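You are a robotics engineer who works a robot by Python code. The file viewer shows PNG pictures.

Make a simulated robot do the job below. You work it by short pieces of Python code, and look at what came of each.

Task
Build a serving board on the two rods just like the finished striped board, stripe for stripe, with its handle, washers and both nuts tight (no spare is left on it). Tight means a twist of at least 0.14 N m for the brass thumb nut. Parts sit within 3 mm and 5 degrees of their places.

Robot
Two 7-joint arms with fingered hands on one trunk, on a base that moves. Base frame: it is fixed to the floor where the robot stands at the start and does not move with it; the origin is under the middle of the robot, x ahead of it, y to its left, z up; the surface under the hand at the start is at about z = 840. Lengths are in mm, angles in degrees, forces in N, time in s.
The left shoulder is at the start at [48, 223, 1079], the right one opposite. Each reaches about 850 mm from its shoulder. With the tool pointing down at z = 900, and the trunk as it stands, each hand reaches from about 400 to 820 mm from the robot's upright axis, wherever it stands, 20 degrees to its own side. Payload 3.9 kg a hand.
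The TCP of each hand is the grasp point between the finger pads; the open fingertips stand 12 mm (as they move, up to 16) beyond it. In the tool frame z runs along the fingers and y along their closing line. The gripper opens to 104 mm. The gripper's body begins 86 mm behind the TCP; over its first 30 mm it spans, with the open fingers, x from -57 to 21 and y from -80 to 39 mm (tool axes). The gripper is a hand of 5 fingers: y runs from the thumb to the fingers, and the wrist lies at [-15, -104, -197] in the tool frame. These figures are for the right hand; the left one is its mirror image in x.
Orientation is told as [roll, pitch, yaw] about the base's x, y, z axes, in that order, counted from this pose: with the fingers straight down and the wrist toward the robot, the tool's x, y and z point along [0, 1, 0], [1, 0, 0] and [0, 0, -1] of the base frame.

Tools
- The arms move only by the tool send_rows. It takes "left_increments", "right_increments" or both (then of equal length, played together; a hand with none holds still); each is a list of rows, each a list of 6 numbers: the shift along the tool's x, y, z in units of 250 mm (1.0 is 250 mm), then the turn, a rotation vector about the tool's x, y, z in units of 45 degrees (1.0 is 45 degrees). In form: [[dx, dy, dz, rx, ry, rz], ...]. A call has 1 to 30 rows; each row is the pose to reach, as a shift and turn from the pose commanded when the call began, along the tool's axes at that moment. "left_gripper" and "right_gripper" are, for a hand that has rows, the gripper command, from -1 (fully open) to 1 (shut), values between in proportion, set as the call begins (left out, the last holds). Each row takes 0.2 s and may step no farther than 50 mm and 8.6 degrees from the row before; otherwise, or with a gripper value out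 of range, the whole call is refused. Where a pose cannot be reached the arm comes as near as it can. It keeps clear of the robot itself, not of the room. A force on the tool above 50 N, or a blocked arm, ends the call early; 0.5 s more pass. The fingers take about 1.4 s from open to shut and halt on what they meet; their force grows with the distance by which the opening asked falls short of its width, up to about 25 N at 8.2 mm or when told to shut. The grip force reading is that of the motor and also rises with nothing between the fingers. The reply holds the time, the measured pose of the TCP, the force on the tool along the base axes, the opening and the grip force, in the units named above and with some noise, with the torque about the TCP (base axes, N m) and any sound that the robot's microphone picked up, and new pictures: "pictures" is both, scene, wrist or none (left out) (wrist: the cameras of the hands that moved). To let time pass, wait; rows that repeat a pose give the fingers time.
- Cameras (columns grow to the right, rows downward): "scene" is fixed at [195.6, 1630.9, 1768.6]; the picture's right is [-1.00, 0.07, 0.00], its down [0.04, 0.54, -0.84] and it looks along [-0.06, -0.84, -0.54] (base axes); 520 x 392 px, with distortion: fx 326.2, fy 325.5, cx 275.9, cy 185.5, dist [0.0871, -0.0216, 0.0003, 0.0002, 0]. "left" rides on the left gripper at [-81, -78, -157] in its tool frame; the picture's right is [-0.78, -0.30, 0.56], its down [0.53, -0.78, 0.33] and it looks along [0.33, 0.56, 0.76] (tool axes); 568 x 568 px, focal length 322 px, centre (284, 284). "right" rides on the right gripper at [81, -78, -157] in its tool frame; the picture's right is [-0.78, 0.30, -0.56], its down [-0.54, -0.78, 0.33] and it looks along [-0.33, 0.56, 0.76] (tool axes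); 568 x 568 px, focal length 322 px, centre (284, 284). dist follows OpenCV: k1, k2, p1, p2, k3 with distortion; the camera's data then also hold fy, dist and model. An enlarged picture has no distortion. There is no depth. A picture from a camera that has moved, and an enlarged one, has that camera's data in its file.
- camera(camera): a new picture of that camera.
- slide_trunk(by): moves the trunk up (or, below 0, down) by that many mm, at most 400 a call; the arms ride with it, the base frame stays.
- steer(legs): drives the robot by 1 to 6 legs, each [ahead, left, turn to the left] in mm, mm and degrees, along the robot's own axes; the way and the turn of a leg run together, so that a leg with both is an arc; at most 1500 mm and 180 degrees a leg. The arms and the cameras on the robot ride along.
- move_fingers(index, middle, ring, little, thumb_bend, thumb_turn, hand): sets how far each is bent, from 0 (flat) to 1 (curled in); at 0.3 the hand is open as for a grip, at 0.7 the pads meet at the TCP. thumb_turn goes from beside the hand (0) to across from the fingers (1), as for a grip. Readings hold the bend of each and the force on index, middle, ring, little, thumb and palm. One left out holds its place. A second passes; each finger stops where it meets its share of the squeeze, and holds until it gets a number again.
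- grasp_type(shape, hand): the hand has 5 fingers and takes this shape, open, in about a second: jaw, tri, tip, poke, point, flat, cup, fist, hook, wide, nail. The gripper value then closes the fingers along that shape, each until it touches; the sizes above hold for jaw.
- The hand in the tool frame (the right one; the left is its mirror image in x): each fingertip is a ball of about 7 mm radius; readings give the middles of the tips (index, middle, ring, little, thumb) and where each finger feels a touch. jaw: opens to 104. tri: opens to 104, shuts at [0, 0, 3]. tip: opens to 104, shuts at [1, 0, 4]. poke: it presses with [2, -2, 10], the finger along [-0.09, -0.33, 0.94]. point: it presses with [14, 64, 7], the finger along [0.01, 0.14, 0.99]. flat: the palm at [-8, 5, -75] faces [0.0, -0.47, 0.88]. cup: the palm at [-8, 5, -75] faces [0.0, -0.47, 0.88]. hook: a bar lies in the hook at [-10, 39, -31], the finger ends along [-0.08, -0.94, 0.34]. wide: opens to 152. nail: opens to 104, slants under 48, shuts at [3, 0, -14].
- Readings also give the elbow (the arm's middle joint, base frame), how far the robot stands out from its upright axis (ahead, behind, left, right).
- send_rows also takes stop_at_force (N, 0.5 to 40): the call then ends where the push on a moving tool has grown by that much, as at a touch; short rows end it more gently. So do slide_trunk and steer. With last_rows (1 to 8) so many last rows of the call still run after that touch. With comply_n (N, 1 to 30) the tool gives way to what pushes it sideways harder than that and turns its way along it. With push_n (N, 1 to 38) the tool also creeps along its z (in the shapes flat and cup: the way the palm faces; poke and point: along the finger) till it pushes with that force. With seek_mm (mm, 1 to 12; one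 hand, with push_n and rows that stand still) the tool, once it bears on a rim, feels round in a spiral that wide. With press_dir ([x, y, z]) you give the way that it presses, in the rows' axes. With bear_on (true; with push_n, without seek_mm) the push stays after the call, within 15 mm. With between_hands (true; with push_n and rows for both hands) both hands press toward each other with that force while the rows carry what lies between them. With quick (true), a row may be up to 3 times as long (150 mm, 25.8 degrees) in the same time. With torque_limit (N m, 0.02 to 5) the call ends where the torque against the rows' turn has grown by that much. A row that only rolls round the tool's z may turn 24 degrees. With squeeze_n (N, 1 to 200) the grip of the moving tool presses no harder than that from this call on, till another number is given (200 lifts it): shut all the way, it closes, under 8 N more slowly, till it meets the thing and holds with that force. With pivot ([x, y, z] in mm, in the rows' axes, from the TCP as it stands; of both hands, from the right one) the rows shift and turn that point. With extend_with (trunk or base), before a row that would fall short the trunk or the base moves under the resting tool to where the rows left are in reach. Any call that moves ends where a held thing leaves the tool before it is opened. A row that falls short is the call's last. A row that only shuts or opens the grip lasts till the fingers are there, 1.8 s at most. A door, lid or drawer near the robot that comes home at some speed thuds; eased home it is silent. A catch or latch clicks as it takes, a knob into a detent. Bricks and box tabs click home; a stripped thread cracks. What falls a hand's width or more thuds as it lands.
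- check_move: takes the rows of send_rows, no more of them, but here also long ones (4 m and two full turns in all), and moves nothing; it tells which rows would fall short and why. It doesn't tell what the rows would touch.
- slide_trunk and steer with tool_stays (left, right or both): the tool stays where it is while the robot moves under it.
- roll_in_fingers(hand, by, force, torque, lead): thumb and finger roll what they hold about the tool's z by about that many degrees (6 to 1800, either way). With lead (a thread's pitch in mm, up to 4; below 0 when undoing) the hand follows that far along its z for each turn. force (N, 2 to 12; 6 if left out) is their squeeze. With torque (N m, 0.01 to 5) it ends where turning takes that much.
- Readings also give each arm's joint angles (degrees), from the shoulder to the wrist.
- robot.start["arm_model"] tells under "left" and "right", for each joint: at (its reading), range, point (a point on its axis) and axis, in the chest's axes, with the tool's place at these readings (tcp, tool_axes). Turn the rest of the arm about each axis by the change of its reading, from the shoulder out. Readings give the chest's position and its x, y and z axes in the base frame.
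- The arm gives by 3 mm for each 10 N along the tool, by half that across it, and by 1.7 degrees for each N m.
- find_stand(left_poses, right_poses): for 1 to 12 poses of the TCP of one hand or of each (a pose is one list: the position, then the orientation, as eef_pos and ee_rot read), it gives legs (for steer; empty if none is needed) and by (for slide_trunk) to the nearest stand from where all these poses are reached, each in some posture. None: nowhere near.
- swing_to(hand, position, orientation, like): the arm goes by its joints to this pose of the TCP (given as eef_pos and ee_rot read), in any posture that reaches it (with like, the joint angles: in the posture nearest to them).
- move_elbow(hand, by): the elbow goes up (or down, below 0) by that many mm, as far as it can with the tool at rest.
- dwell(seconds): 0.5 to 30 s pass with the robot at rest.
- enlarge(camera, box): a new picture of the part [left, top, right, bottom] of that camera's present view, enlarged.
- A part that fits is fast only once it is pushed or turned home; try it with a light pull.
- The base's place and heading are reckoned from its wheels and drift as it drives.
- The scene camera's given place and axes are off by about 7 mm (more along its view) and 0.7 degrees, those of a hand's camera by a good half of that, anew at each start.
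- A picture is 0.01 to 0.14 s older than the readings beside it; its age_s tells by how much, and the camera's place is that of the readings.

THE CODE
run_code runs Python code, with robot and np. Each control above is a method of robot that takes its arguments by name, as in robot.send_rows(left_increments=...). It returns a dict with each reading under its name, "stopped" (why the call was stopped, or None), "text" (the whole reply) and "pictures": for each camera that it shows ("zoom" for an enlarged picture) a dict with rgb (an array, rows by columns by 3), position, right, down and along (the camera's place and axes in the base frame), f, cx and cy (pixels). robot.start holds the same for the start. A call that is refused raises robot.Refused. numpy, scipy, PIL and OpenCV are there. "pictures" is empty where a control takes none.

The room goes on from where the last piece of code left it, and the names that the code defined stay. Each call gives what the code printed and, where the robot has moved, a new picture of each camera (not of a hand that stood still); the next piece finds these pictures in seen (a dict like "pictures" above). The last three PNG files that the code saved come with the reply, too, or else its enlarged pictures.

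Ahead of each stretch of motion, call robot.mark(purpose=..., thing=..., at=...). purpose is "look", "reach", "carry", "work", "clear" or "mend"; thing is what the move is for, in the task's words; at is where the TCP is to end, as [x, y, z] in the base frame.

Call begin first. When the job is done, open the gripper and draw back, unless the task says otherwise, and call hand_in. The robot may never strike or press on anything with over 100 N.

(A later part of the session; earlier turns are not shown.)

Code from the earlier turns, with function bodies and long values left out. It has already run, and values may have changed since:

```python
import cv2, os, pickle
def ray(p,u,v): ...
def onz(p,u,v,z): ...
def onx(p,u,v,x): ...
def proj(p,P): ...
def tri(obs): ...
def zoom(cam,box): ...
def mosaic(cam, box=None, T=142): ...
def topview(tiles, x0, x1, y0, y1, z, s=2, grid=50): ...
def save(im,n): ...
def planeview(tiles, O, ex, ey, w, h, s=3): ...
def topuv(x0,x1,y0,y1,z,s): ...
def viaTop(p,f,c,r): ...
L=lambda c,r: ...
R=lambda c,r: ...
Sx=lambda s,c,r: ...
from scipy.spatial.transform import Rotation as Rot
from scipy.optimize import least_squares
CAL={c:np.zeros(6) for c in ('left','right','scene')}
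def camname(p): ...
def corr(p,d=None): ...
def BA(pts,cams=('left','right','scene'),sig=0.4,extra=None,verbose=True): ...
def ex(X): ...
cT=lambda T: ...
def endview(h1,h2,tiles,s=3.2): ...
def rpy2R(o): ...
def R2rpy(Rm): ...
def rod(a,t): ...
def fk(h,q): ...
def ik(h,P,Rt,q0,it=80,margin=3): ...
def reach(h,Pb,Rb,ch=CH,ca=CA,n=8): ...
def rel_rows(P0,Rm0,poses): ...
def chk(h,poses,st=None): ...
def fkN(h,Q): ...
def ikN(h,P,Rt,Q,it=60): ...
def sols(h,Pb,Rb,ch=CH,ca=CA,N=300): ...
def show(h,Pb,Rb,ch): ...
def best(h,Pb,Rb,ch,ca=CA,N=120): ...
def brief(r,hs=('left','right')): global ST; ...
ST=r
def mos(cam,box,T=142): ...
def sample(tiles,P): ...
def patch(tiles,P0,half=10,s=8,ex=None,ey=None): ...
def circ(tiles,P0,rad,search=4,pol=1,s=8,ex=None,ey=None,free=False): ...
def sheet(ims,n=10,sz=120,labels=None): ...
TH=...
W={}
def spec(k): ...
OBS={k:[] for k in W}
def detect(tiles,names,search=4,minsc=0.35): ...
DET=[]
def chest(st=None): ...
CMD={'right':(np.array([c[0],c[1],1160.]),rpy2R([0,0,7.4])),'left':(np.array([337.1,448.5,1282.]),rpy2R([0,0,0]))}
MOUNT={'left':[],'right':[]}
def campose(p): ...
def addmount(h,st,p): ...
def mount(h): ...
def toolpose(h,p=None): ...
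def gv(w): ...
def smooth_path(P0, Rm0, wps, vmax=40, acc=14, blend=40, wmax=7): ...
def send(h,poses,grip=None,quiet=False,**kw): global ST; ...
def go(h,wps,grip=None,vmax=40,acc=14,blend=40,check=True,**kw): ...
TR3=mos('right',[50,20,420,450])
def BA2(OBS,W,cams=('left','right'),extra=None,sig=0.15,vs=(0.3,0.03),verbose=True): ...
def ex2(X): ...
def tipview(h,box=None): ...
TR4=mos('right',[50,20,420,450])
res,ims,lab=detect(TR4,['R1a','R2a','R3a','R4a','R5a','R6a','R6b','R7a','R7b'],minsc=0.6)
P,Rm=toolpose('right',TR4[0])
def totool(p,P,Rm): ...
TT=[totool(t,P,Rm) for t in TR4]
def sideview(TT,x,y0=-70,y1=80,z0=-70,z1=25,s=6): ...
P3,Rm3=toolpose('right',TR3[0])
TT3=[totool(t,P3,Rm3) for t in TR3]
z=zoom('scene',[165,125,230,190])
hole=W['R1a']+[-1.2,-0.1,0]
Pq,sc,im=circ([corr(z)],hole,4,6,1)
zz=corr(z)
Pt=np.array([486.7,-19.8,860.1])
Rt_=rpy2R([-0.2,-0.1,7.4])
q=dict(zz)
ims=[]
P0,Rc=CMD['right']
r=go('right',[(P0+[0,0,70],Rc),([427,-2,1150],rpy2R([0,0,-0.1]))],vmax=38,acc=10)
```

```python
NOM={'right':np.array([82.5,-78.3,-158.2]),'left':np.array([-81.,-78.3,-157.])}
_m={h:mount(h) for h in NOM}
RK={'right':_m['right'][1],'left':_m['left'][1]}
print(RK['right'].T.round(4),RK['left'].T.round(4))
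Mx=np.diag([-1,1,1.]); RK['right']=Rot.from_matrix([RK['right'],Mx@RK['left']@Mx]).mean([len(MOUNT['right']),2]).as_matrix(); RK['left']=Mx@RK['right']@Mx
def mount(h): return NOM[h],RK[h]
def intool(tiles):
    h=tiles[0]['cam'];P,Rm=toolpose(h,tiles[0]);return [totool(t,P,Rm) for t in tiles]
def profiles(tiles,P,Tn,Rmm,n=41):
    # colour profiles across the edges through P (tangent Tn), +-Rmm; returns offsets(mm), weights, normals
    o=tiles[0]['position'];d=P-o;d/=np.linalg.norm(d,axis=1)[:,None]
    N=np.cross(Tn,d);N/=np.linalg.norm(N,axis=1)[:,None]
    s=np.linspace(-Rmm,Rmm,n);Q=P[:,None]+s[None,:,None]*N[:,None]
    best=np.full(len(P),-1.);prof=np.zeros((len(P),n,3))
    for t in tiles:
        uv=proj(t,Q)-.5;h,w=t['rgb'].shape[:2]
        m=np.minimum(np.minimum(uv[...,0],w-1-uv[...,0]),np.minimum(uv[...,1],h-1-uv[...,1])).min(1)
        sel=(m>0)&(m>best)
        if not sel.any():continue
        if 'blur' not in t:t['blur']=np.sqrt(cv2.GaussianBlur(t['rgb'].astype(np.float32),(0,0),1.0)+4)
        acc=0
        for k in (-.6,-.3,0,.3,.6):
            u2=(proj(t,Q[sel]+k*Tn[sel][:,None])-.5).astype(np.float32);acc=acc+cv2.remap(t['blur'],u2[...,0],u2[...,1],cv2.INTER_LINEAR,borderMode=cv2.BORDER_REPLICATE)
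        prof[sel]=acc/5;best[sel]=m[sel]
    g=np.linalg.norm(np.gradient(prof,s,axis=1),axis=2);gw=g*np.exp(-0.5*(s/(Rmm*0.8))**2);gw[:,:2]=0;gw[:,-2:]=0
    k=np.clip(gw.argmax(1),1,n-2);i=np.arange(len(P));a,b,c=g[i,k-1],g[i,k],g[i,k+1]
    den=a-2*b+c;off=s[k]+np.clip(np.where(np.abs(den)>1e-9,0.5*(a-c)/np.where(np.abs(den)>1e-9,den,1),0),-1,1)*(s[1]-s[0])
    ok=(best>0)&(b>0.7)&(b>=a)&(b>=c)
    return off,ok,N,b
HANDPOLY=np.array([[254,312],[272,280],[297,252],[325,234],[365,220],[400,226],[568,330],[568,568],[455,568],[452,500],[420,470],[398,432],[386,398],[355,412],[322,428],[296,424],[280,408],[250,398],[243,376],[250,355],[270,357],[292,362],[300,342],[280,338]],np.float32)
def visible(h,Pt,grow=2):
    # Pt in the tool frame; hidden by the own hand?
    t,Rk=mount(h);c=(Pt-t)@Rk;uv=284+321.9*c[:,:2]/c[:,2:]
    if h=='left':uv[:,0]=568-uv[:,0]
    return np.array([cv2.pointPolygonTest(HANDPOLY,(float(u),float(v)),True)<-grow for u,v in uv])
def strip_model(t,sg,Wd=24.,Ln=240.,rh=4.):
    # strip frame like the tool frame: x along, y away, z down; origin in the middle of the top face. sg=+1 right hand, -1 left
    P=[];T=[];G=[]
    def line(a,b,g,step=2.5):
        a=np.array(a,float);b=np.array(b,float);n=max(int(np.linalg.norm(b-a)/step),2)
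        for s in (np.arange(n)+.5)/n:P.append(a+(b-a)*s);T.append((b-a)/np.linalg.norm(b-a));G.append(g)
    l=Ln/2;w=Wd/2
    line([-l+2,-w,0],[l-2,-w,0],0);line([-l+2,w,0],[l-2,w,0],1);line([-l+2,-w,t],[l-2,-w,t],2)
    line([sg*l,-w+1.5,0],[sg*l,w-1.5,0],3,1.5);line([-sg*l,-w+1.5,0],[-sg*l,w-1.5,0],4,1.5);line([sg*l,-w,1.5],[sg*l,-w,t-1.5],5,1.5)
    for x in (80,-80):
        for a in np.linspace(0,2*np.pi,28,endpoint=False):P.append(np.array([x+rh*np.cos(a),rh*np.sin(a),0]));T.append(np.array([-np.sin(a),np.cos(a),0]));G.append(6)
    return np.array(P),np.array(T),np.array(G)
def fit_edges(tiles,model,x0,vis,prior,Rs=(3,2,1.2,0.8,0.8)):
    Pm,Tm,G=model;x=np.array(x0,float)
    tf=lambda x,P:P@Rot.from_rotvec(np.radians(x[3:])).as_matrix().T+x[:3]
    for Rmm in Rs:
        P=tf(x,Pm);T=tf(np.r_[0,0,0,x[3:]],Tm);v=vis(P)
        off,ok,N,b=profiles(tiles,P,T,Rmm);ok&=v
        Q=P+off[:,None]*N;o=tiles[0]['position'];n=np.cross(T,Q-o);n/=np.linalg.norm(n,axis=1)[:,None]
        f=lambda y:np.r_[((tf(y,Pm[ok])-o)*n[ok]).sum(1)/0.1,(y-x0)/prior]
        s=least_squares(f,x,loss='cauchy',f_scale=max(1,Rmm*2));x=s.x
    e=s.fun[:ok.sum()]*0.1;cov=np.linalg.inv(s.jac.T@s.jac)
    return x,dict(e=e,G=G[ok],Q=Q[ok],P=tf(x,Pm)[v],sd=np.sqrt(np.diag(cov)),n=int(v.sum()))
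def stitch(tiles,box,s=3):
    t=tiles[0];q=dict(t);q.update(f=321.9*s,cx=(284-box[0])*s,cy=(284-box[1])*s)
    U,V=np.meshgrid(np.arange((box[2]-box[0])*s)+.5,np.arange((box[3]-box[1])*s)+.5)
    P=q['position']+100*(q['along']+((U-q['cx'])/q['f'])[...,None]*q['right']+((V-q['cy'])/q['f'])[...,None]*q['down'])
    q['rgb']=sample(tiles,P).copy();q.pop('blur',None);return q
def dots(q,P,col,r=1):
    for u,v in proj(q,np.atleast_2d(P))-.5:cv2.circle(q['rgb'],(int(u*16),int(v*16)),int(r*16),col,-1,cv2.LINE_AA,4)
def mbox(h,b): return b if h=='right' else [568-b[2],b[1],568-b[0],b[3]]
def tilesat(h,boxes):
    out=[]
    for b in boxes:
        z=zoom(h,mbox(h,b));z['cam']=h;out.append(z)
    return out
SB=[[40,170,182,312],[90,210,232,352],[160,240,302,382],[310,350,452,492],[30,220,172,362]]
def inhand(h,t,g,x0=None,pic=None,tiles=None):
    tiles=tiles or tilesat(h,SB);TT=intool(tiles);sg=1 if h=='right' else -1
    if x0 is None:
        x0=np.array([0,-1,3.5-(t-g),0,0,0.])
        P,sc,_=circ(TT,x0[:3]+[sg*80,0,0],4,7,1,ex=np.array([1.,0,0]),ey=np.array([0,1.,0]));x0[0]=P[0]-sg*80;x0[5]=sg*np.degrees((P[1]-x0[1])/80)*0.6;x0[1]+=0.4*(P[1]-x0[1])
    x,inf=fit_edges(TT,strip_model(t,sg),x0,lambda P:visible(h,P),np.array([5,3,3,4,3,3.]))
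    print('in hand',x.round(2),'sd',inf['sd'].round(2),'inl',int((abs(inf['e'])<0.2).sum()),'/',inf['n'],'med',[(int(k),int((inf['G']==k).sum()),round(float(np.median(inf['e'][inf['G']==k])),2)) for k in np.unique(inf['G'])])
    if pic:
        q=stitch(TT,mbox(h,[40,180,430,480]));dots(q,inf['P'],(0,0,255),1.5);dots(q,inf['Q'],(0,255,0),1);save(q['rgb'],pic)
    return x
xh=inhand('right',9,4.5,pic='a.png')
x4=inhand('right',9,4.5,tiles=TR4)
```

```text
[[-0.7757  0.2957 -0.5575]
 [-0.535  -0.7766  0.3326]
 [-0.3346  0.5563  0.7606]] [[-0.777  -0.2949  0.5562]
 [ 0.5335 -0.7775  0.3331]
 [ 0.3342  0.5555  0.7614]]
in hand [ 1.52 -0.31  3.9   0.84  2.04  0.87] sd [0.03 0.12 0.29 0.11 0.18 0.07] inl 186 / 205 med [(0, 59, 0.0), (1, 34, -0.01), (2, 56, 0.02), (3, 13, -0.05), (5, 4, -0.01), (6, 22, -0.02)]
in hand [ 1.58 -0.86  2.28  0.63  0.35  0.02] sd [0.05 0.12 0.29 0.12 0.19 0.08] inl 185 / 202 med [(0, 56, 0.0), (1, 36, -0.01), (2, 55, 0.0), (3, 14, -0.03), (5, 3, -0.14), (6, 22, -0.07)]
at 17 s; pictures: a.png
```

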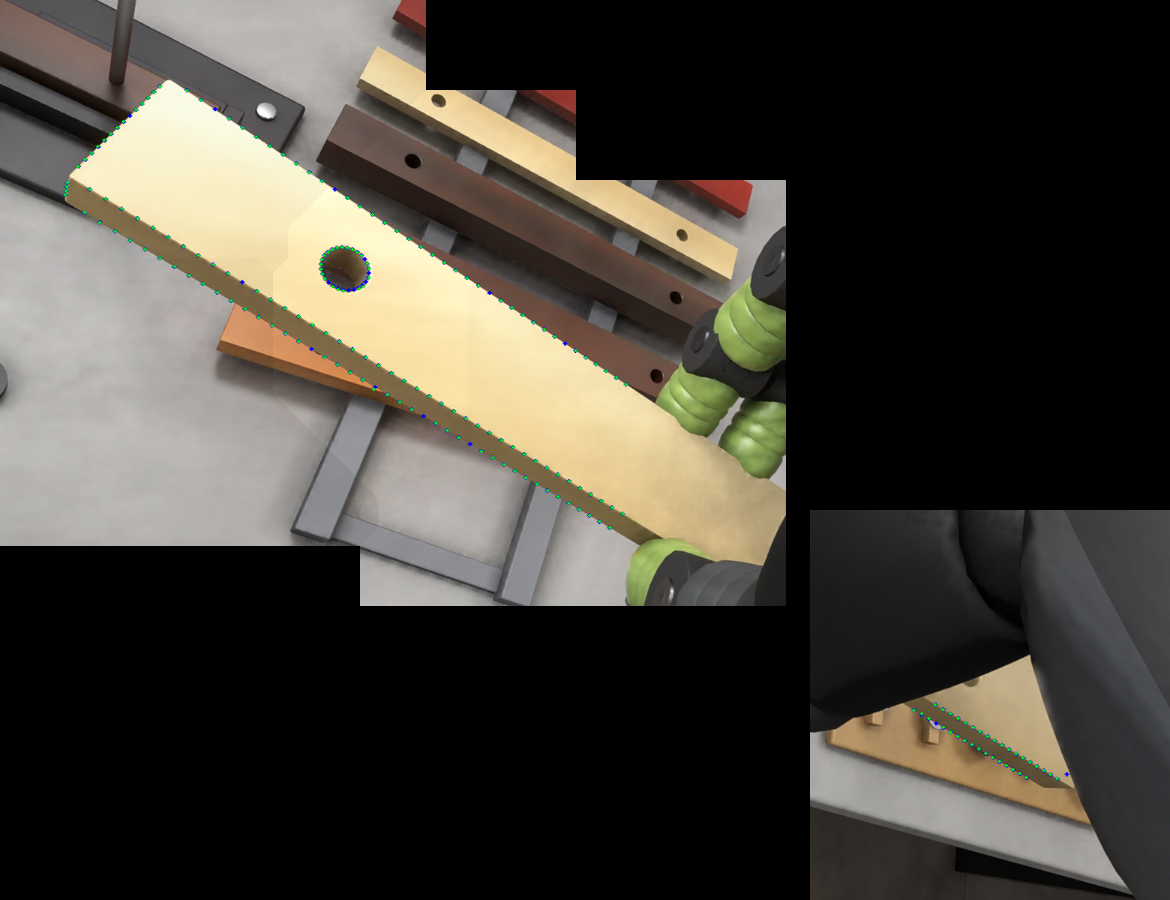

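```python
def strip_model(t,sg,Wd=24.,Ln=240.,rh=4.):
    P=[];T=[];G=[]
    def line(a,b,g,step=2.5):
        a=np.array(a,float);b=np.array(b,float);n=max(int(np.linalg.norm(b-a)/step),2)
        for s in (np.arange(n)+.5)/n:P.append(a+(b-a)*s);T.append((b-a)/np.linalg.norm(b-a));G.append(g)
    l=Ln/2;w=Wd/2
    line([-l+2,-w,0],[l-2,-w,0],0);line([-l+2,w,0],[l-2,w,0],1);line([-l+2,-w,t],[l-2,-w,t],2)
    line([sg*l,-w+1.5,0],[sg*l,w-1.5,0],3,1.5);line([-sg*l,-w+1.5,0],[-sg*l,w-1.5,0],4,1.5);line([sg*l,-w,1.5],[sg*l,-w,t-1.5],5,1.5);line([-sg*l,-w,1.5],[-sg*l,-w,t-1.5],7,0.7)
    for x in (80,-80):
        for a in np.linspace(0,2*np.pi,28,endpoint=False):P.append(np.array([x+rh*np.cos(a),rh*np.sin(a),0]));T.append(np.array([-np.sin(a),np.cos(a),0]));G.append(6)
    return np.array(P),np.array(T),np.array(G)
HANDPOLY=np.array([[257,314],[272,280],[297,252],[325,234],[365,220],[400,226],[568,330],[568,568],[455,568],[452,500],[428,478],[410,462],[400,444],[391,424],[384,399],[355,410],[322,426],[296,424],[280,408],[250,398],[246,376],[252,358],[270,357],[292,362],[300,342],[280,338]],np.float32)
xh=inhand('right',9,4.5,x0=xh); x4=inhand('right',9,4.5,tiles=TR4,x0=x4)
TR5=mos('right',[0,20,330,330]);res,ims,lab=detect(TR5,['R5a','R5b','R6a','R6b','R7a','R7b','R8a','R8b','R9a','R9b','R4a','R4b','rodRtop','washer1','washer2','nutA'],minsc=0.45)
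for k,o in res.items():OBS[k].append(o[:3])
print({k:(o[3]-W[k]).round(1)[:2].tolist() for k,o in res.items()})
D,X=BA2(OBS,W,extra=ex2,vs=(0.7,0.05));CAL.update(D);W.update(X)
print(W['rodRtop'],W['rodLtop'],W['R5a'])
robot.mark(purpose='carry',thing='first maple strip',at=[571,281,1150])
r=robot.steer(legs=[[163,213,8]]);brief(r);print(r['robot x, y, heading'],r['chest position'],r['text'][-300:])
```

```text
in hand [ 1.5  -0.81  2.71  0.96  1.4   1.13] sd [0.03 0.03 0.08 0.11 0.05 0.02] inl 194 / 219 med [(0, 59, 0.0), (1, 35, -0.03), (2, 54, 0.05), (3, 12, -0.05), (5, 4, -0.0), (6, 29, -0.03), (7, 4, 0.01)]
in hand [ 1.6  -0.88  2.21  0.64  0.27  0.05] sd [0.04 0.04 0.1  0.11 0.08 0.03] inl 185 / 207 med [(0, 55, 0.0), (1, 39, -0.01), (2, 57, -0.0), (3, 14, -0.03), (5, 3, -0.16), (6, 21, -0.05)]
{'R5a': [-1.3, 0.7], 'R5b': [-1.5, 1.1], 'R6a': [-1.2, 0.7], 'R6b': [-1.7, 1.0], 'R7a': [-1.5, 0.6], 'R7b': [-1.8, 1.0], 'R8a': [-1.6, 0.6], 'R8b': [-1.9, 1.0], 'R9a': [-1.6, 0.6], 'R9b': [-2.0, 0.9], 'R4a': [-1.2, 0.7], 'R4b': [-1.4, 1.2], 'rodRtop': [-1.5, -0.1], 'washer1': [-0.7, 0.4], 'washer2': [-0.9, 0.3], 'nutA': [-0.8, 0.4]}
left [ 0.83  1.16  3.18 -0.07  0.09  0.03] sd [1.84 1.89 2.14 0.11 0.08 0.13]
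right [ 2.78 -0.23 -2.1   0.09 -0.07  0.16] sd [2.01 1.78 2.04 0.1  0.08 0.14]
   left [ 258.  368. 1339.] 21 rms 0.02 [-0.17  0.3   0.03 -0.04  0.01 -0.02]
   left [ 257.  368. 1439.] 24 rms 0.03 [ 0.24 -0.2   0.19  0.03 -0.01  0.02]
   right [ 356.  126. 1320.] 23 rms 0.08 [-0.09  0.81  0.57  0.05  0.01  0.07]
   right [ 356.  125. 1419.] 23 rms 0.06 [-0.78  0.01 -0.03 -0.04  0.04 -0.  ]
   right [ 401.   55. 1319.] 22 rms 0.04 [ 0.34  0.57 -0.24 -0.02 -0.03 -0.01]
   right [ 401.   55. 1058.] 13 rms 0.02 [-0.08 -1.16 -0.09  0.02 -0.05  0.01]
   right [ 349.   81. 1308.] 16 rms 0.05 [ 0.83 -0.38 -0.33 -0.01  0.03 -0.05]
[ 582.13384483  201.64531964 1104.26312463] [ 560.06823843  360.27576316 1104.23791997] [682.61480177  88.97249073 858.89086162]
t 24.0 stopped stopped in leg 1: the robot was blocked (the scanner: something stands in an arm's way); the commanded pose is now the measured one
left [402.5, 647.5, 1283.1] [-0.1, 0.0, 6.0] F [0.3, -0.8, 0.9] T [0.03, 0.04, -0.01] w 103.4 gf 0.0 q [24, 112, 16, 100, 111, -86, 16]
right [539.7, 208.7, 1150.2] [-0.1, 0.0, 5.9] F [0.1, 0.1, -0.6] T [-0.01, -0.04, 0.01] w 19.2 gf 14.7 q [125, 21, -96, 109, 85, -85, 88]
[114.3, 165.5, 6.1] [94.7, 166.0, 1184.1]  368.0, 598.0, 376.0]
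chest position: [94.7, 166.0, 1184.1]
chest axes: [[0.994, 0.1043, -0.0322], [-0.1044, 0.9945, -0.0018], [0.0318, 0.0052, 0.9995]]
stops so far: 1
stopped in leg 1: the robot was blocked (the scanner: something stands in an arm's way); the commanded pose is now the measured one
at 24 s; pictures: scene, right, left, 161_zoom.png, 162_zoom.png, 163_zoom.png
```

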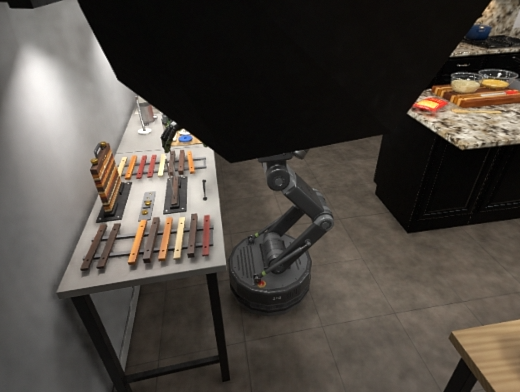

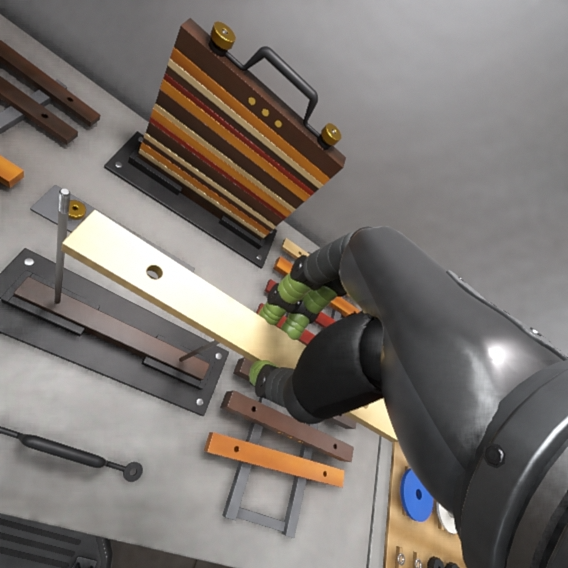

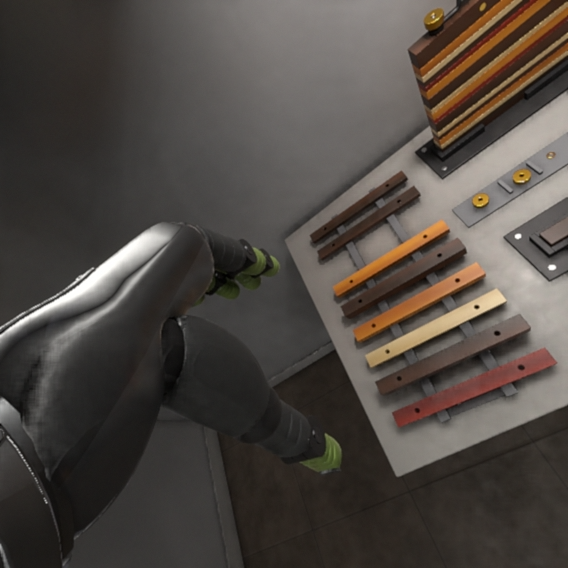

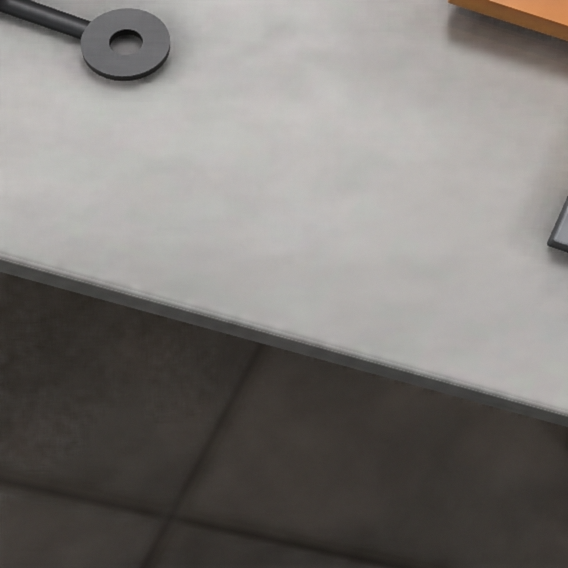

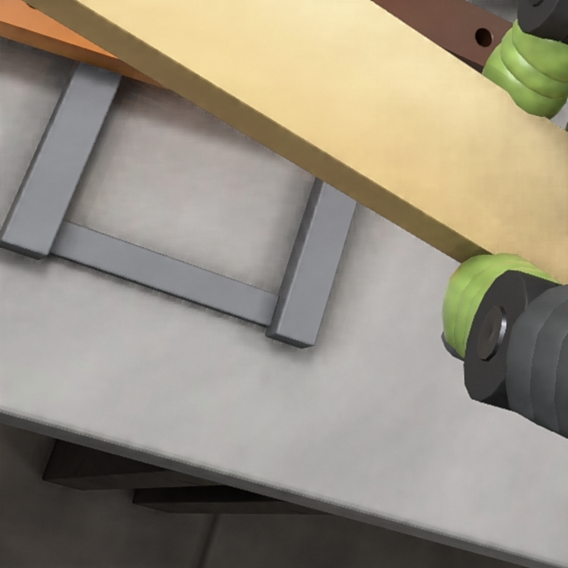

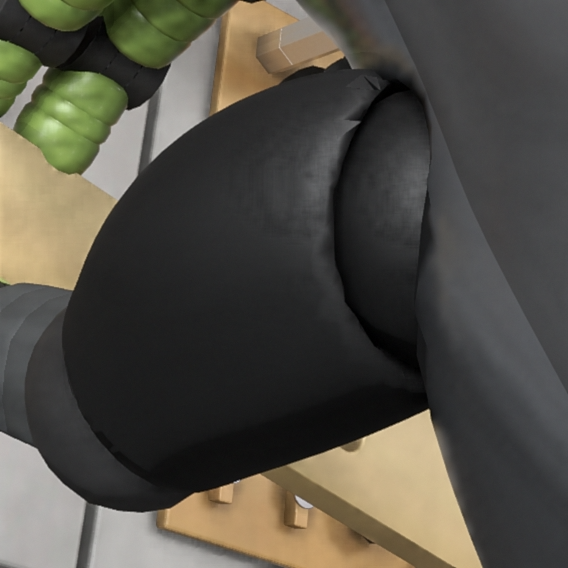

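```python
z=zoom('scene',[130,90,270,200]);save(cv2.resize(((z['rgb']/255.)**0.6*255).astype(np.uint8),None,fx=2,fy=2,interpolation=cv2.INTER_CUBIC),'a.png')
z=zoom('scene',[200,20,400,170]);save(cv2.resize(np.clip((z['rgb']/255.)**0.4*255,0,255).astype(np.uint8),None,fx=2,fy=2,interpolation=cv2.INTER_CUBIC),'b.png')
save(((seen['left']['rgb']/255.)**0.5*255).astype(np.uint8),'c.png')
print(ST['left_elbow'],ST['right_elbow'],ST['stands out'])
```

```text
[47.0, 687.2, 1311.8] [427.8, -123.5, 1354.8] [482.0, 368.0, 598.0, 376.0]
at 24 s; pictures: a.png, b.png, c.png
```

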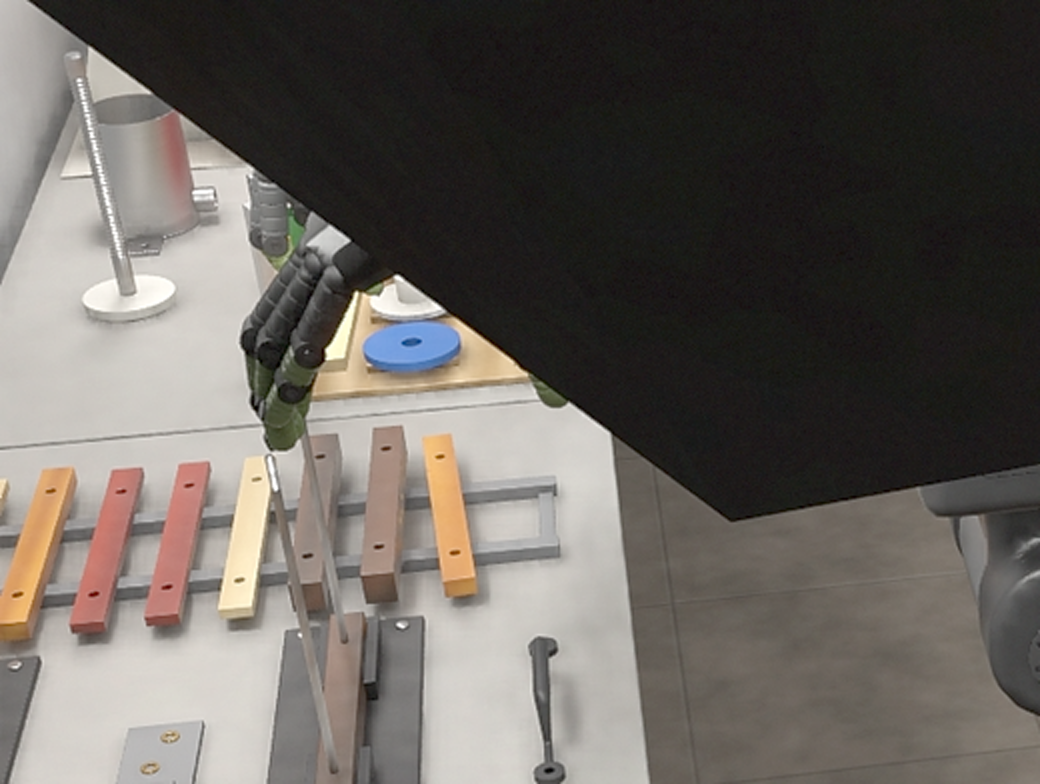

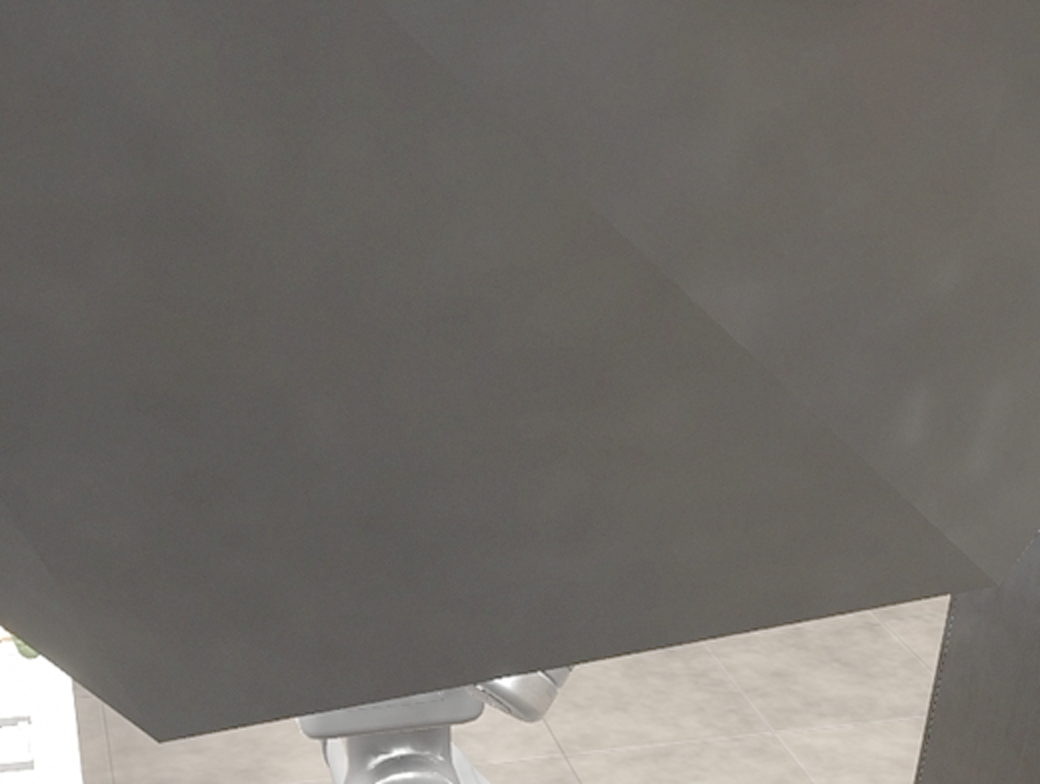

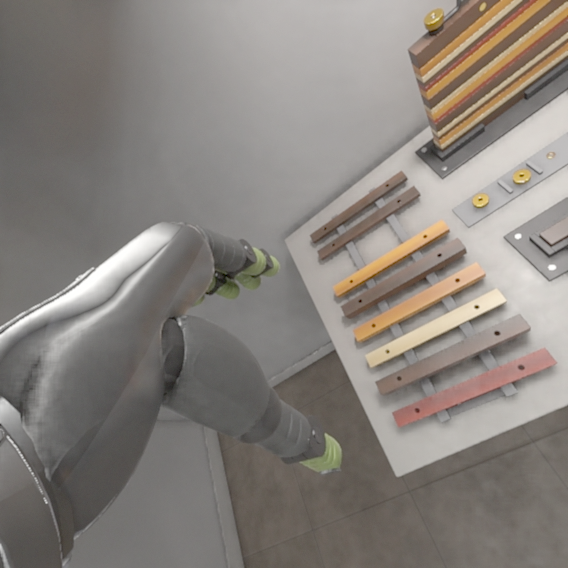

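```python
def setpose(tiles,o,Rc):
    out=[]
    for t in tiles:
        q=dict(t);q['position']=o;q['right'],q['down'],q['along']=Rc.T;out.append(q)
    return out
DR={'R':np.eye(3),'t':np.zeros(3)}   # world = R@odom+t
def o2w(P,Rm=None): return DR['R']@P+DR['t'] if Rm is None else (DR['R']@P+DR['t'],DR['R']@Rm)
def w2o(P,Rm=None): return DR['R'].T@(P-DR['t']) if Rm is None else (DR['R'].T@(P-DR['t']),DR['R'].T@Rm)
GONE={'R1a','R1b','R2a','R2b'}
def locate(h,names=None,search=4,pic=None,held=None,verbose=True,ps=(3,0.3),minsc=0.55,tol=0.35,skip=()):
    p=robot.camera(camera=h)['pictures'][h];p['cam']=h
    o0,Rc0=o2w(*campose(corr(p)));Pt,Rt=o2w(*toolpose(h,p));q=setpose([p],o0,Rc0)[0]
    names=[k for k in (names or W) if k not in GONE and k not in skip];cand=[]
    for k in names:
        if (W[k]-o0)@Rc0[:,2]<30:continue
        uv=proj(q,W[k])
        if uv.min()<8 or uv.max()>560:continue
        if not visible(h,(Rt.T@(W[k]-Pt))[None],4)[0]:continue
        cand.append((k,uv))
    tiles=[];boxes=[]
    for k,uv in cand:
        m=(spec(k)[0]+search+3)*321.9/((W[k]-o0)@Rc0[:,2])*1.3
        if any(b[0]<=max(uv[0]-m,0) and b[1]<=max(uv[1]-m,0) and b[2]>=min(uv[0]+m,568) and b[3]>=min(uv[1]+m,568) for b in boxes):continue
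        x0=int(np.clip(uv[0]-71,0,426));y0=int(np.clip(uv[1]-71,0,426));boxes.append([x0,y0,x0+142,y0+142]);z=zoom(h,boxes[-1]);z['cam']=h;tiles.append(z)
    o,Rc=o0,Rc0
    for it,se in enumerate((search,1.2)):
        ct=setpose(tiles,o,Rc);obs=[];ims=[];lab=[]
        for k,_ in cand:
            rad,pol=spec(k);P,sc,im=circ(ct,W[k],rad,se,pol)
            if P is None:continue
            ims.append(im);lab.append('%s %.2f'%(k,sc))
            if sc>(minsc if pol else 0.4) and abs(circ.r-rad)<0.6:obs.append((k,Rc.T@(P-o)))
        Xw=np.array([W[k] for k,_ in obs]);dc=np.array([d/np.linalg.norm(d) for _,d in obs])
        def f(x):
            R_=Rc0@Rot.from_rotvec(np.radians(x[3:])).as_matrix();v=(Xw-o0-x[:3])@R_
            return np.r_[np.cross(dc,v).ravel()/0.1,x[:3]/ps[0],x[3:]/ps[1]]
        s=least_squares(f,np.zeros(6),loss='soft_l1');s=least_squares(f,s.x,loss='cauchy',f_scale=1.5);x=s.x
        o=o0+x[:3];Rc=Rc0@Rot.from_rotvec(np.radians(x[3:])).as_matrix()
    e=np.linalg.norm(s.fun[:-6].reshape(-1,3),axis=1)*0.1;sd=np.sqrt(np.diag(np.linalg.inv(s.jac.T@s.jac)))
    Rd=Rc@Rc0.T;Pt2=o+Rd@(Pt-o0);Rt2=Rd@Rt
    if verbose:print(h,'located: tool',Pt2.round(2),R2rpy(Rt2).round(2),'shift',(Pt2-Pt).round(2),np.degrees(Rot.from_matrix(Rd).as_rotvec()).round(2),'n',int((e<tol).sum()),'sd',sd.round(2),'rms',np.sqrt(np.mean(e[e<tol]**2)).round(2),'out',[(k,round(float(a),1)) for (k,_),a in zip(obs,e) if a>=tol])
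    if pic:save(sheet(ims,14,110,lab),pic)
    return dict(h=h,P=Pt2,R=Rt2,o=o,Rc=Rc,p=p,obs=obs,e=e,tiles=setpose(tiles,o,Rc),odo=toolpose(h,p))
def spec(k):
    if k.startswith('washer'): return 6,0
    if k.startswith('nut'): return 3.1,1
    if k.startswith('eye'): return 10.4,0
    if k.startswith('rod'): return 2.15,-1
    if k.startswith('screw'): return 4.6,-1
    return 3.85,1
for k in TH:
    if k[0]=='L' and len(OBS[k+'b'])<2: W[k+'b']=W[k+'a']+(W['L4b']-W['L4a'])
for k in W:
    if k.startswith('screw'): W[k]=W[k]+[-1.2,0,-1.5]
LR=locate('right',search=9,pic='a.png',ps=(8,1));LL=locate('left',search=9,pic='b.png',ps=(8,1))
RC=(W['rodRtop']+W['rodLtop'])/2;RY=rpy2R([0,0,7.92])
print(chk('right',[([*RC[:2],z],RY) for z in (1145,1100,1050,1000,950,900,880)])['text'][:300])
```

```text
right located: tool [ 539.18  206.54 1150.39] [-0.02  0.06  6.  ] shift [-1.01 -1.97  0.69] [-0.04 -0.01  0.02] n 8 sd [0.16 0.17 0.13 0.02 0.02 0.01] rms 0.14 out [('eyeR', 0.4), ('screwFL', 1.0)]
left located: tool [ 401.04  645.39 1281.68] [-0.12 -0.02  6.03] shift [-0.87 -1.87 -0.31] [ 0.02 -0.02 -0.06] n 17 sd [0.31 0.41 0.27 0.03 0.04 0.02] rms 0.09 out [('nutA', 0.5), ('screwNL', 0.8), ('screwFL', 0.9)]
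every row is in reach
right fingertips at the last pose, as now bent (base frame): [[586.0, 293.0, 876.0], [588.0, 274.0, 877.0], [571.0, 256.0, 946.0], [572.0, 244.0, 951.0], [554.0, 279.0, 877.0]]
at 24 s; pictures: scene, a.png, b.png
```

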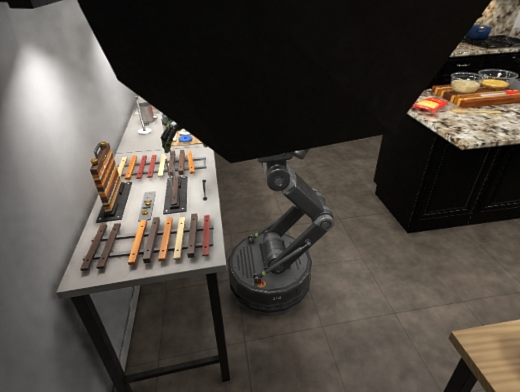

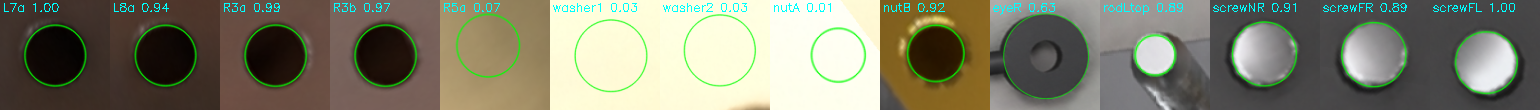

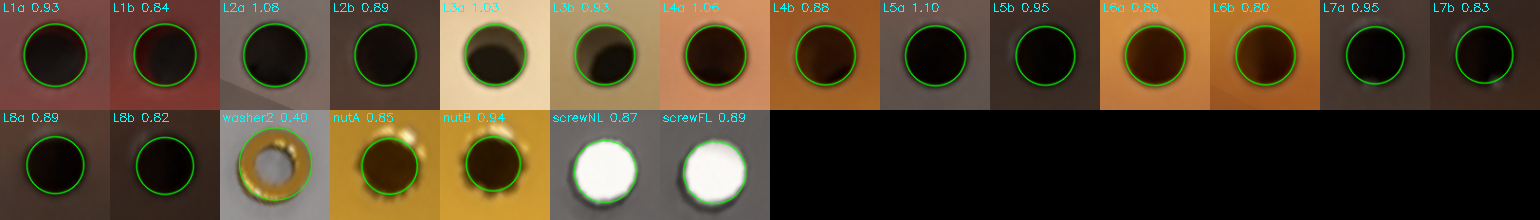

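```python
DR['t']=np.array([-0.95,-1.9,0])
def addobs(L,tol=1.2):
    p=dict(L['p']);p.pop('rgb',None);o,Rc=o2w(*campose(p));p['position']=o;p['right'],p['down'],p['along']=Rc.T
    for (k,d),e in zip(L['obs'],L['e']):
        if e<tol:OBS.setdefault(k,[]).append((p,p['cx']+p['f']*d[0]/d[2],p['cy']+p['f']*d[1]/d[2]))
addobs(LR);addobs(LL)
for i,res in enumerate(DET):
    for k,o in res.items():
        if k.startswith('screw') and (i,k) not in ((0,'screwNR'),(2,'screwFR')):OBS[k].append(o[:3])
D,X=BA2(OBS,W,extra=ex2,vs=(0.7,0.05));CAL.update(D);W.update(X)
for k in X:
    if k[0] not in 'LR':print(k,X[k].round(2),len(OBS[k]),end='; ')
for h in CMD: CMD[h]=toolpose(h)
CMD['right']=((CMD['right'][0]+ST['right_eef_pos'])/2,CMD['right'][1])
xh=inhand('right',9,4.5,x0=xh)
def rodframe():
    d=W['rodLtop']-W['rodRtop'];return (W['rodRtop']+W['rodLtop'])/2,rpy2R([0,0,np.degrees(np.arctan2(-d[0],d[1]))])
def tool_for(x,ztop):
    # world pose of the tool that puts the held strip (pose x in the tool) square over the rods, top face at ztop
    RC,RY=rodframe();Rs=Rot.from_rotvec(np.radians(x[3:])).as_matrix();Rt=RY@Rs.T
    return np.array([RC[0],RC[1],ztop])-Rt@x[:3],Rt
def cmd_for(L,Pw,Rw):
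    # command that takes the tool from its located pose to the world pose
    h=L['h'];return CMD[h][0]+DR['R'].T@(Pw-L['P']),DR['R'].T@Rw@L['R'].T@DR['R']@CMD[h][1]
LR=locate('right')
tg=cmd_for(LR,*tool_for(xh,1104.3+9+12));print(tg[0],R2rpy(tg[1]))
robot.mark(purpose='carry',thing='first maple strip',at=[571,281,884])
r=go('right',[(tg[0]+[0,0,14],tg[1]),tg],vmax=25,acc=8)
LR=locate('right',pic='a.png');xh=inhand('right',9,4.5,x0=xh,pic='b.png')
def err(L,x):
    RC,RY=rodframe();Rs=L['R']@Rot.from_rotvec(np.radians(x[3:])).as_matrix();Ps=L['P']+L['R']@x[:3]
    o=[]
    for s,k in ((1,'rodLtop'),(-1,'rodRtop')):
        d=Ps+Rs@np.array([80*s,0,0])-W[k];o.append([d@RY[:,1],d@RY[:,0],d[2]])
    print('hole-rod (ahead,left,top above tip): L',np.round(o[0],2),'R',np.round(o[1],2),'tilt',R2rpy(RY.T[:0].T@np.zeros((0,3))+Rs).round(2));return np.array(o)
err(LR,xh)
```

```text
left [ 0.99  1.17  3.28 -0.07  0.07  0.04] sd [1.78 1.84 2.11 0.08 0.06 0.1 ]
right [ 2.7  -0.3  -2.34  0.09 -0.08  0.16] sd [1.96 1.77 2.04 0.08 0.06 0.1 ]
   left [ 258.  368. 1339.] 24 rms 0.04 [-0.25  0.32 -0.02 -0.04  0.02 -0.03]
   left [ 257.  368. 1439.] 30 rms 0.05 [ 0.16 -0.23  0.14  0.02 -0.   -0.  ]
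   left [ 332.  557. 1439.] 17 rms 0.04 [ 0.17  0.01  0.1   0.02 -0.01  0.04]
   right [ 453.  280. 1308.] 10 rms 0.05 [ 0.18 -0.02 -0.25  0.01  0.03 -0.02]
   right [ 356.  126. 1320.] 25 rms 0.08 [-0.13  0.82  0.63  0.05  0.    0.07]
   right [ 356.  125. 1419.] 25 rms 0.06 [-0.86  0.04  0.06 -0.04  0.03 -0.  ]
   right [ 401.   55. 1319.] 24 rms 0.04 [ 0.33  0.55 -0.2  -0.03 -0.04 -0.01]
   right [ 401.   55. 1058.] 13 rms 0.02 [-0.15 -1.17 -0.06  0.02 -0.06  0.02]
   right [ 349.   81. 1308.] 16 rms 0.05 [ 0.81 -0.36 -0.3  -0.01  0.03 -0.05]
washer1 [691.23 273.7  845.79] 5; washer2 [695.9  309.97 845.67] 5; nutA [680.29 363.98 857.93] 7; nutB [676.55 432.89 857.93] 4; eyeL [428.17 328.93 844.05] 2; eyeR [450.6  170.62 843.68] 4; rodRtop [ 581.92  201.87 1104.43] 5; rodLtop [ 559.93  360.36 1104.28] 3; screwNR [554.98 142.84 848.59] 5; screwFR [624.29 152.54 848.66] 5; screwNL [517.86 410.19 847.96] 3; screwFL [587.13 419.92 848.16] 4; in hand [ 1.36 -0.33  3.83  0.37  1.29  0.34] sd [0.04 0.12 0.28 0.11 0.18 0.07] inl 198 / 209 med [(0, 58, 0.01), (1, 38, -0.03), (2, 59, 0.03), (3, 13, -0.05), (5, 4, 0.04), (6, 26, -0.08), (7, 1, -0.57)]
right located: tool [ 539.22  206.53 1150.09] [-0.02  0.04  5.98] shift [-0.02 -0.09  0.39] [-0.03 -0.02  0.  ] n 10 sd [0.16 0.16 0.11 0.02 0.02 0.01] rms 0.04 out []
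[ 572.13384922  281.97917777 1129.01976795] [-1.2579835  -0.35025458  8.24366489]
t 25.6 stopped None
right [571.2, 281.6, 1131.0] [-1.2, -0.5, 8.3] F [-0.9, 0.1, -0.4] T [0.02, 0.01, -0.01] w 19.2 gf 15.4 q [121, 8, -98, 94, 82, -82, 85]
   tool [ 573.43  282.75 1130.09] [-1.22 -0.37  8.2 ] cmd [ 572.13  281.98 1129.02] [-1.26 -0.35  8.24]
    ["right joints allow a turn about the tool's z of: [80.0, -150.0]", 'stops so far: 1']
right located: tool [ 571.04  279.67 1130.41] [-1.23 -0.37  8.12] shift [-1.44 -1.19  0.32] [-0.01 -0.   -0.08] n 12 sd [0.32 0.18 0.17 0.03 0.03 0.01] rms 0.07 out [('eyeL', 0.5)]
in hand [ 1.35 -0.95  2.31  0.34  0.3   0.72] sd [0.04 0.04 0.08 0.13 0.07 0.03] inl 179 / 212 med [(0, 56, 0.01), (1, 33, -0.07), (2, 51, 0.06), (3, 11, -0.1), (5, 4, 0.02), (6, 26, -0.07)]
hole-rod (ahead,left,top above tip): L [-0.31 -0.18 22.49] R [-1.74 -0.14 24.93] tilt [-0.93 -0.04  7.39]
at 26 s; pictures: scene, right, a.png, b.png
```

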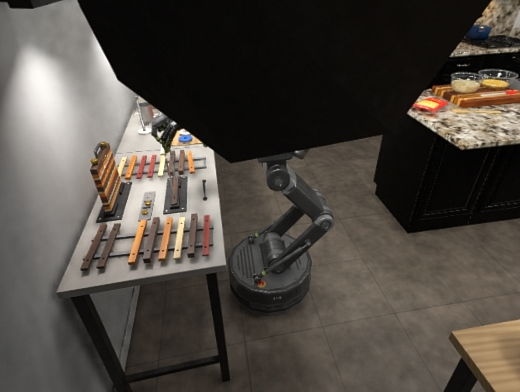

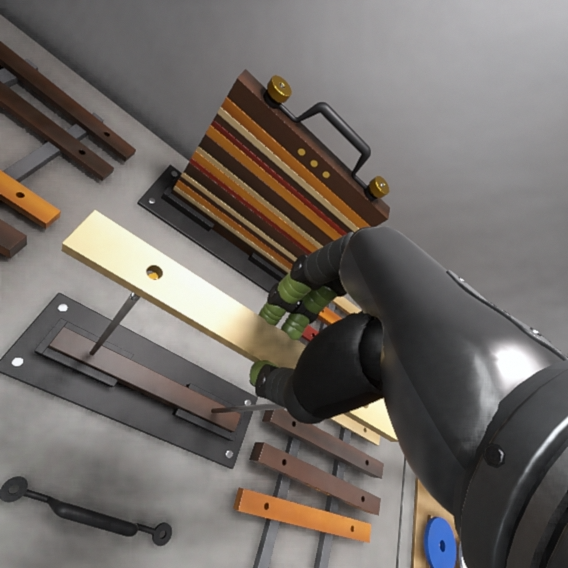

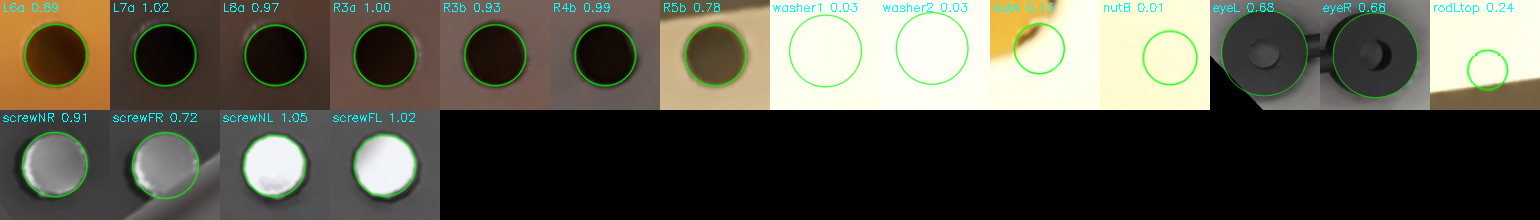

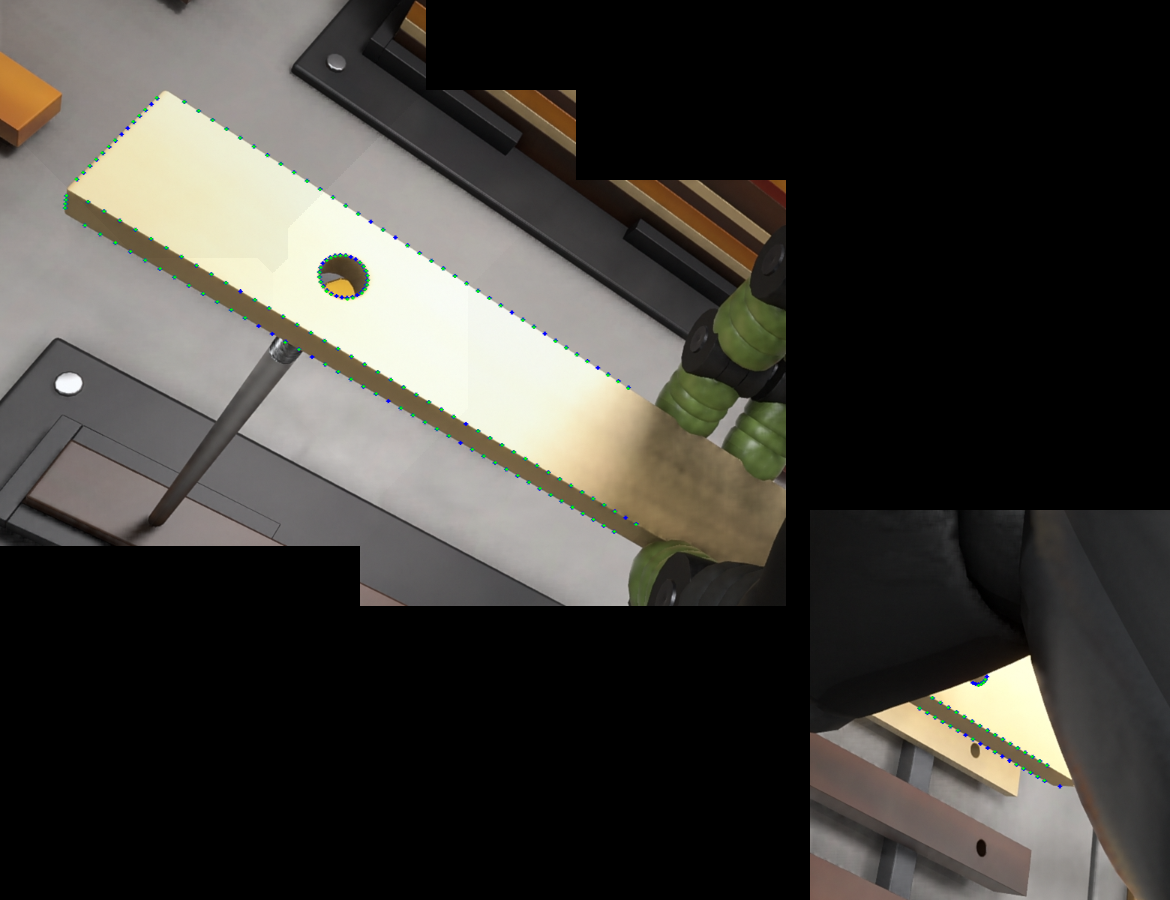

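```python
def fit_strip(tiles,t,sg,x0,vis,prior,Rs=(2.5,1.8,1.2,0.8,0.8)):
    x=np.r_[x0,0,0,0.];x00=x.copy();prior=np.r_[prior,0.15,0.2,0.15]
    M0,Tm,G=strip_model(t,sg,rh=3.9);dW=(strip_model(t,sg,Wd=24.01,rh=3.9)[0]-M0)*100;dT=(strip_model(t+.01,sg,rh=3.9)[0]-M0)*100;dr=(strip_model(t,sg,rh=3.91)[0]-M0)*100
    wt=np.where(G==7,1.5,1.)*np.where(G<=2,0.7,1.)
    rot=lambda x:Rot.from_rotvec(np.radians(x[3:6])).as_matrix().T
    tf=lambda x:(M0+x[6]*dW+x[7]*dT+x[8]*dr)@rot(x)+x[:3]
    for Rmm in Rs:
        P=tf(x);T=Tm@rot(x);v=vis(P)
        off,ok,N,b=profiles(tiles,P,T,Rmm);ok&=v
        Q=P+off[:,None]*N;o=tiles[0]['position'];n=np.cross(T,Q-o);n/=np.linalg.norm(n,axis=1)[:,None]
        f=lambda y:np.r_[((tf(y)[ok]-o)*n[ok]).sum(1)/0.1*wt[ok],(y-x00)/prior]
        m=ok.sum();fs=max(1,Rmm*2)
        def loss(z):
            r=np.vstack([np.log1p(z),1/(1+z),-1/(1+z)**2]);r[0,m:]=z[m:];r[1,m:]=1;r[2,m:]=0;return r
        s=least_squares(f,x,loss=loss,f_scale=fs);x=s.x
    e=s.fun[:m]*0.1/wt[ok];cov=np.linalg.inv(s.jac.T@s.jac)
    return x,dict(e=e,G=G[ok],Q=Q[ok],P=tf(x)[v],sd=np.sqrt(np.diag(cov)),n=int(v.sum()),far=int(((M0[ok,0]*sg<0)&(G[ok]>=4)&(abs(e)<0.25)).sum()))
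def inhand(h,t,x0,pic=None,tiles=None,prior=(4,2,1.0,3,1.5,2.),find=True):
    tiles=tiles or tilesat(h,SB);TT=intool(tiles);sg=1 if h=='right' else -1;x0=np.array(x0,float)[:6]
    if find:
        Rs=Rot.from_rotvec(np.radians(x0[3:])).as_matrix();H=x0[:3]+Rs@[sg*80,0,0]
        P,sc,_=circ(TT,H,3.9,5,1,ex=np.array([1.,0,0]),ey=np.array([0,1.,0]));d=P-H;x0[0]+=d[0];x0[5]+=sg*np.degrees(d[1]/80)*0.6;x0[1]+=0.4*d[1]
    x,inf=fit_strip(TT,t,sg,x0,lambda P:visible(h,P),np.array(prior))
    print('in hand',x.round(2),'sd',inf['sd'][:6].round(2),'inl',int((abs(inf['e'])<0.2).sum()),'/',inf['n'],'far',inf['far'],'n',[int(((inf['G']==k)&(abs(inf['e'])<0.2)).sum()) for k in range(8)])
    if pic:
        q=stitch(TT,mbox(h,[30,180,430,480]));dots(q,inf['P'],(0,0,255),1.5);dots(q,inf['Q'],(0,255,0),1);save(q['rgb'],pic)
    return x[:6]
x4=inhand('right',9,[1.5,-1,2,0,0,0],tiles=TR4)
xh=inhand('right',9,[1.5,-1,2.2,0,0,0]);err(LR,xh)
def threadon(L,x,t,depth=4,f=4):
    h=L['h'];zt=W['rodLtop'][2]
    a=cmd_for(L,*tool_for(x,zt+t+4));b=cmd_for(L,*tool_for(x,zt+t-min(t,12)-depth))
    poses=smooth_path(*CMD[h],[a],vmax=5,acc=4)+smooth_path(*a,[b],vmax=4,acc=4)
    return send(h,poses,stop_at_force=f)
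r=threadon(LR,xh,9)
LR=locate('right');xh=inhand('right',9,xh,pic='b.png',find=False);err(LR,xh)
```

```text
in hand [ 1.89 -0.87  2.01  0.31  0.45 -0.03 -0.1   0.09  0.18] sd [0.03 0.05 0.11 0.37 0.08 0.03] inl 194 / 206 far 3 n [54, 39, 56, 14, 0, 4, 27, 0]
in hand [ 1.23 -1.17  2.06  0.02  0.59  0.62 -0.24 -0.11  0.13] sd [0.03 0.04 0.08 0.29 0.06 0.02] inl 206 / 213 far 8 n [58, 36, 60, 13, 0, 3, 35, 1]
hole-rod (ahead,left,top above tip): L [-0.69 -0.29 23.15] R [-1.81 -0.26 24.78] tilt [-0.63 -0.36  7.5 ]
t 28.0 stopped None
right [572.7, 282.4, 1100.5] [-0.7, -0.1, 8.7] F [0.4, 0.6, -0.1] T [-0.02, 0.0, 0.0] w 19.2 gf 15.4 q [118, 8, -99, 96, 79, -80, 87]
   tool [ 571.37  283.   1100.36] [-0.62  0.03  8.7 ] cmd [ 573.36  282.41 1100.96] [-0.62 -0.    8.64]
    ["right joints allow a turn about the tool's z of: [80.0, -150.0]", 'stops so far: 1']
right located: tool [ 571.55  280.52 1101.35] [-0.68 -0.    8.63] shift [ 1.13 -0.58  0.98] [-0.06 -0.04 -0.07] n 10 sd [0.33 0.19 0.19 0.03 0.04 0.01] rms 0.08 out [('eyeL', 0.5)]
in hand [ 1.18 -1.19  1.94  0.17  0.67  0.51 -0.21 -0.12  0.16] sd [0.03 0.04 0.07 0.34 0.06 0.03] inl 197 / 213 far 8 n [56, 36, 59, 14, 0, 4, 28, 0]
hole-rod (ahead,left,top above tip): L [-0.97  0.46 -4.91] R [-0.37  0.47 -5.02] tilt [-0.01  0.16  8.12]
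at 28 s; pictures: scene, right, b.png
```

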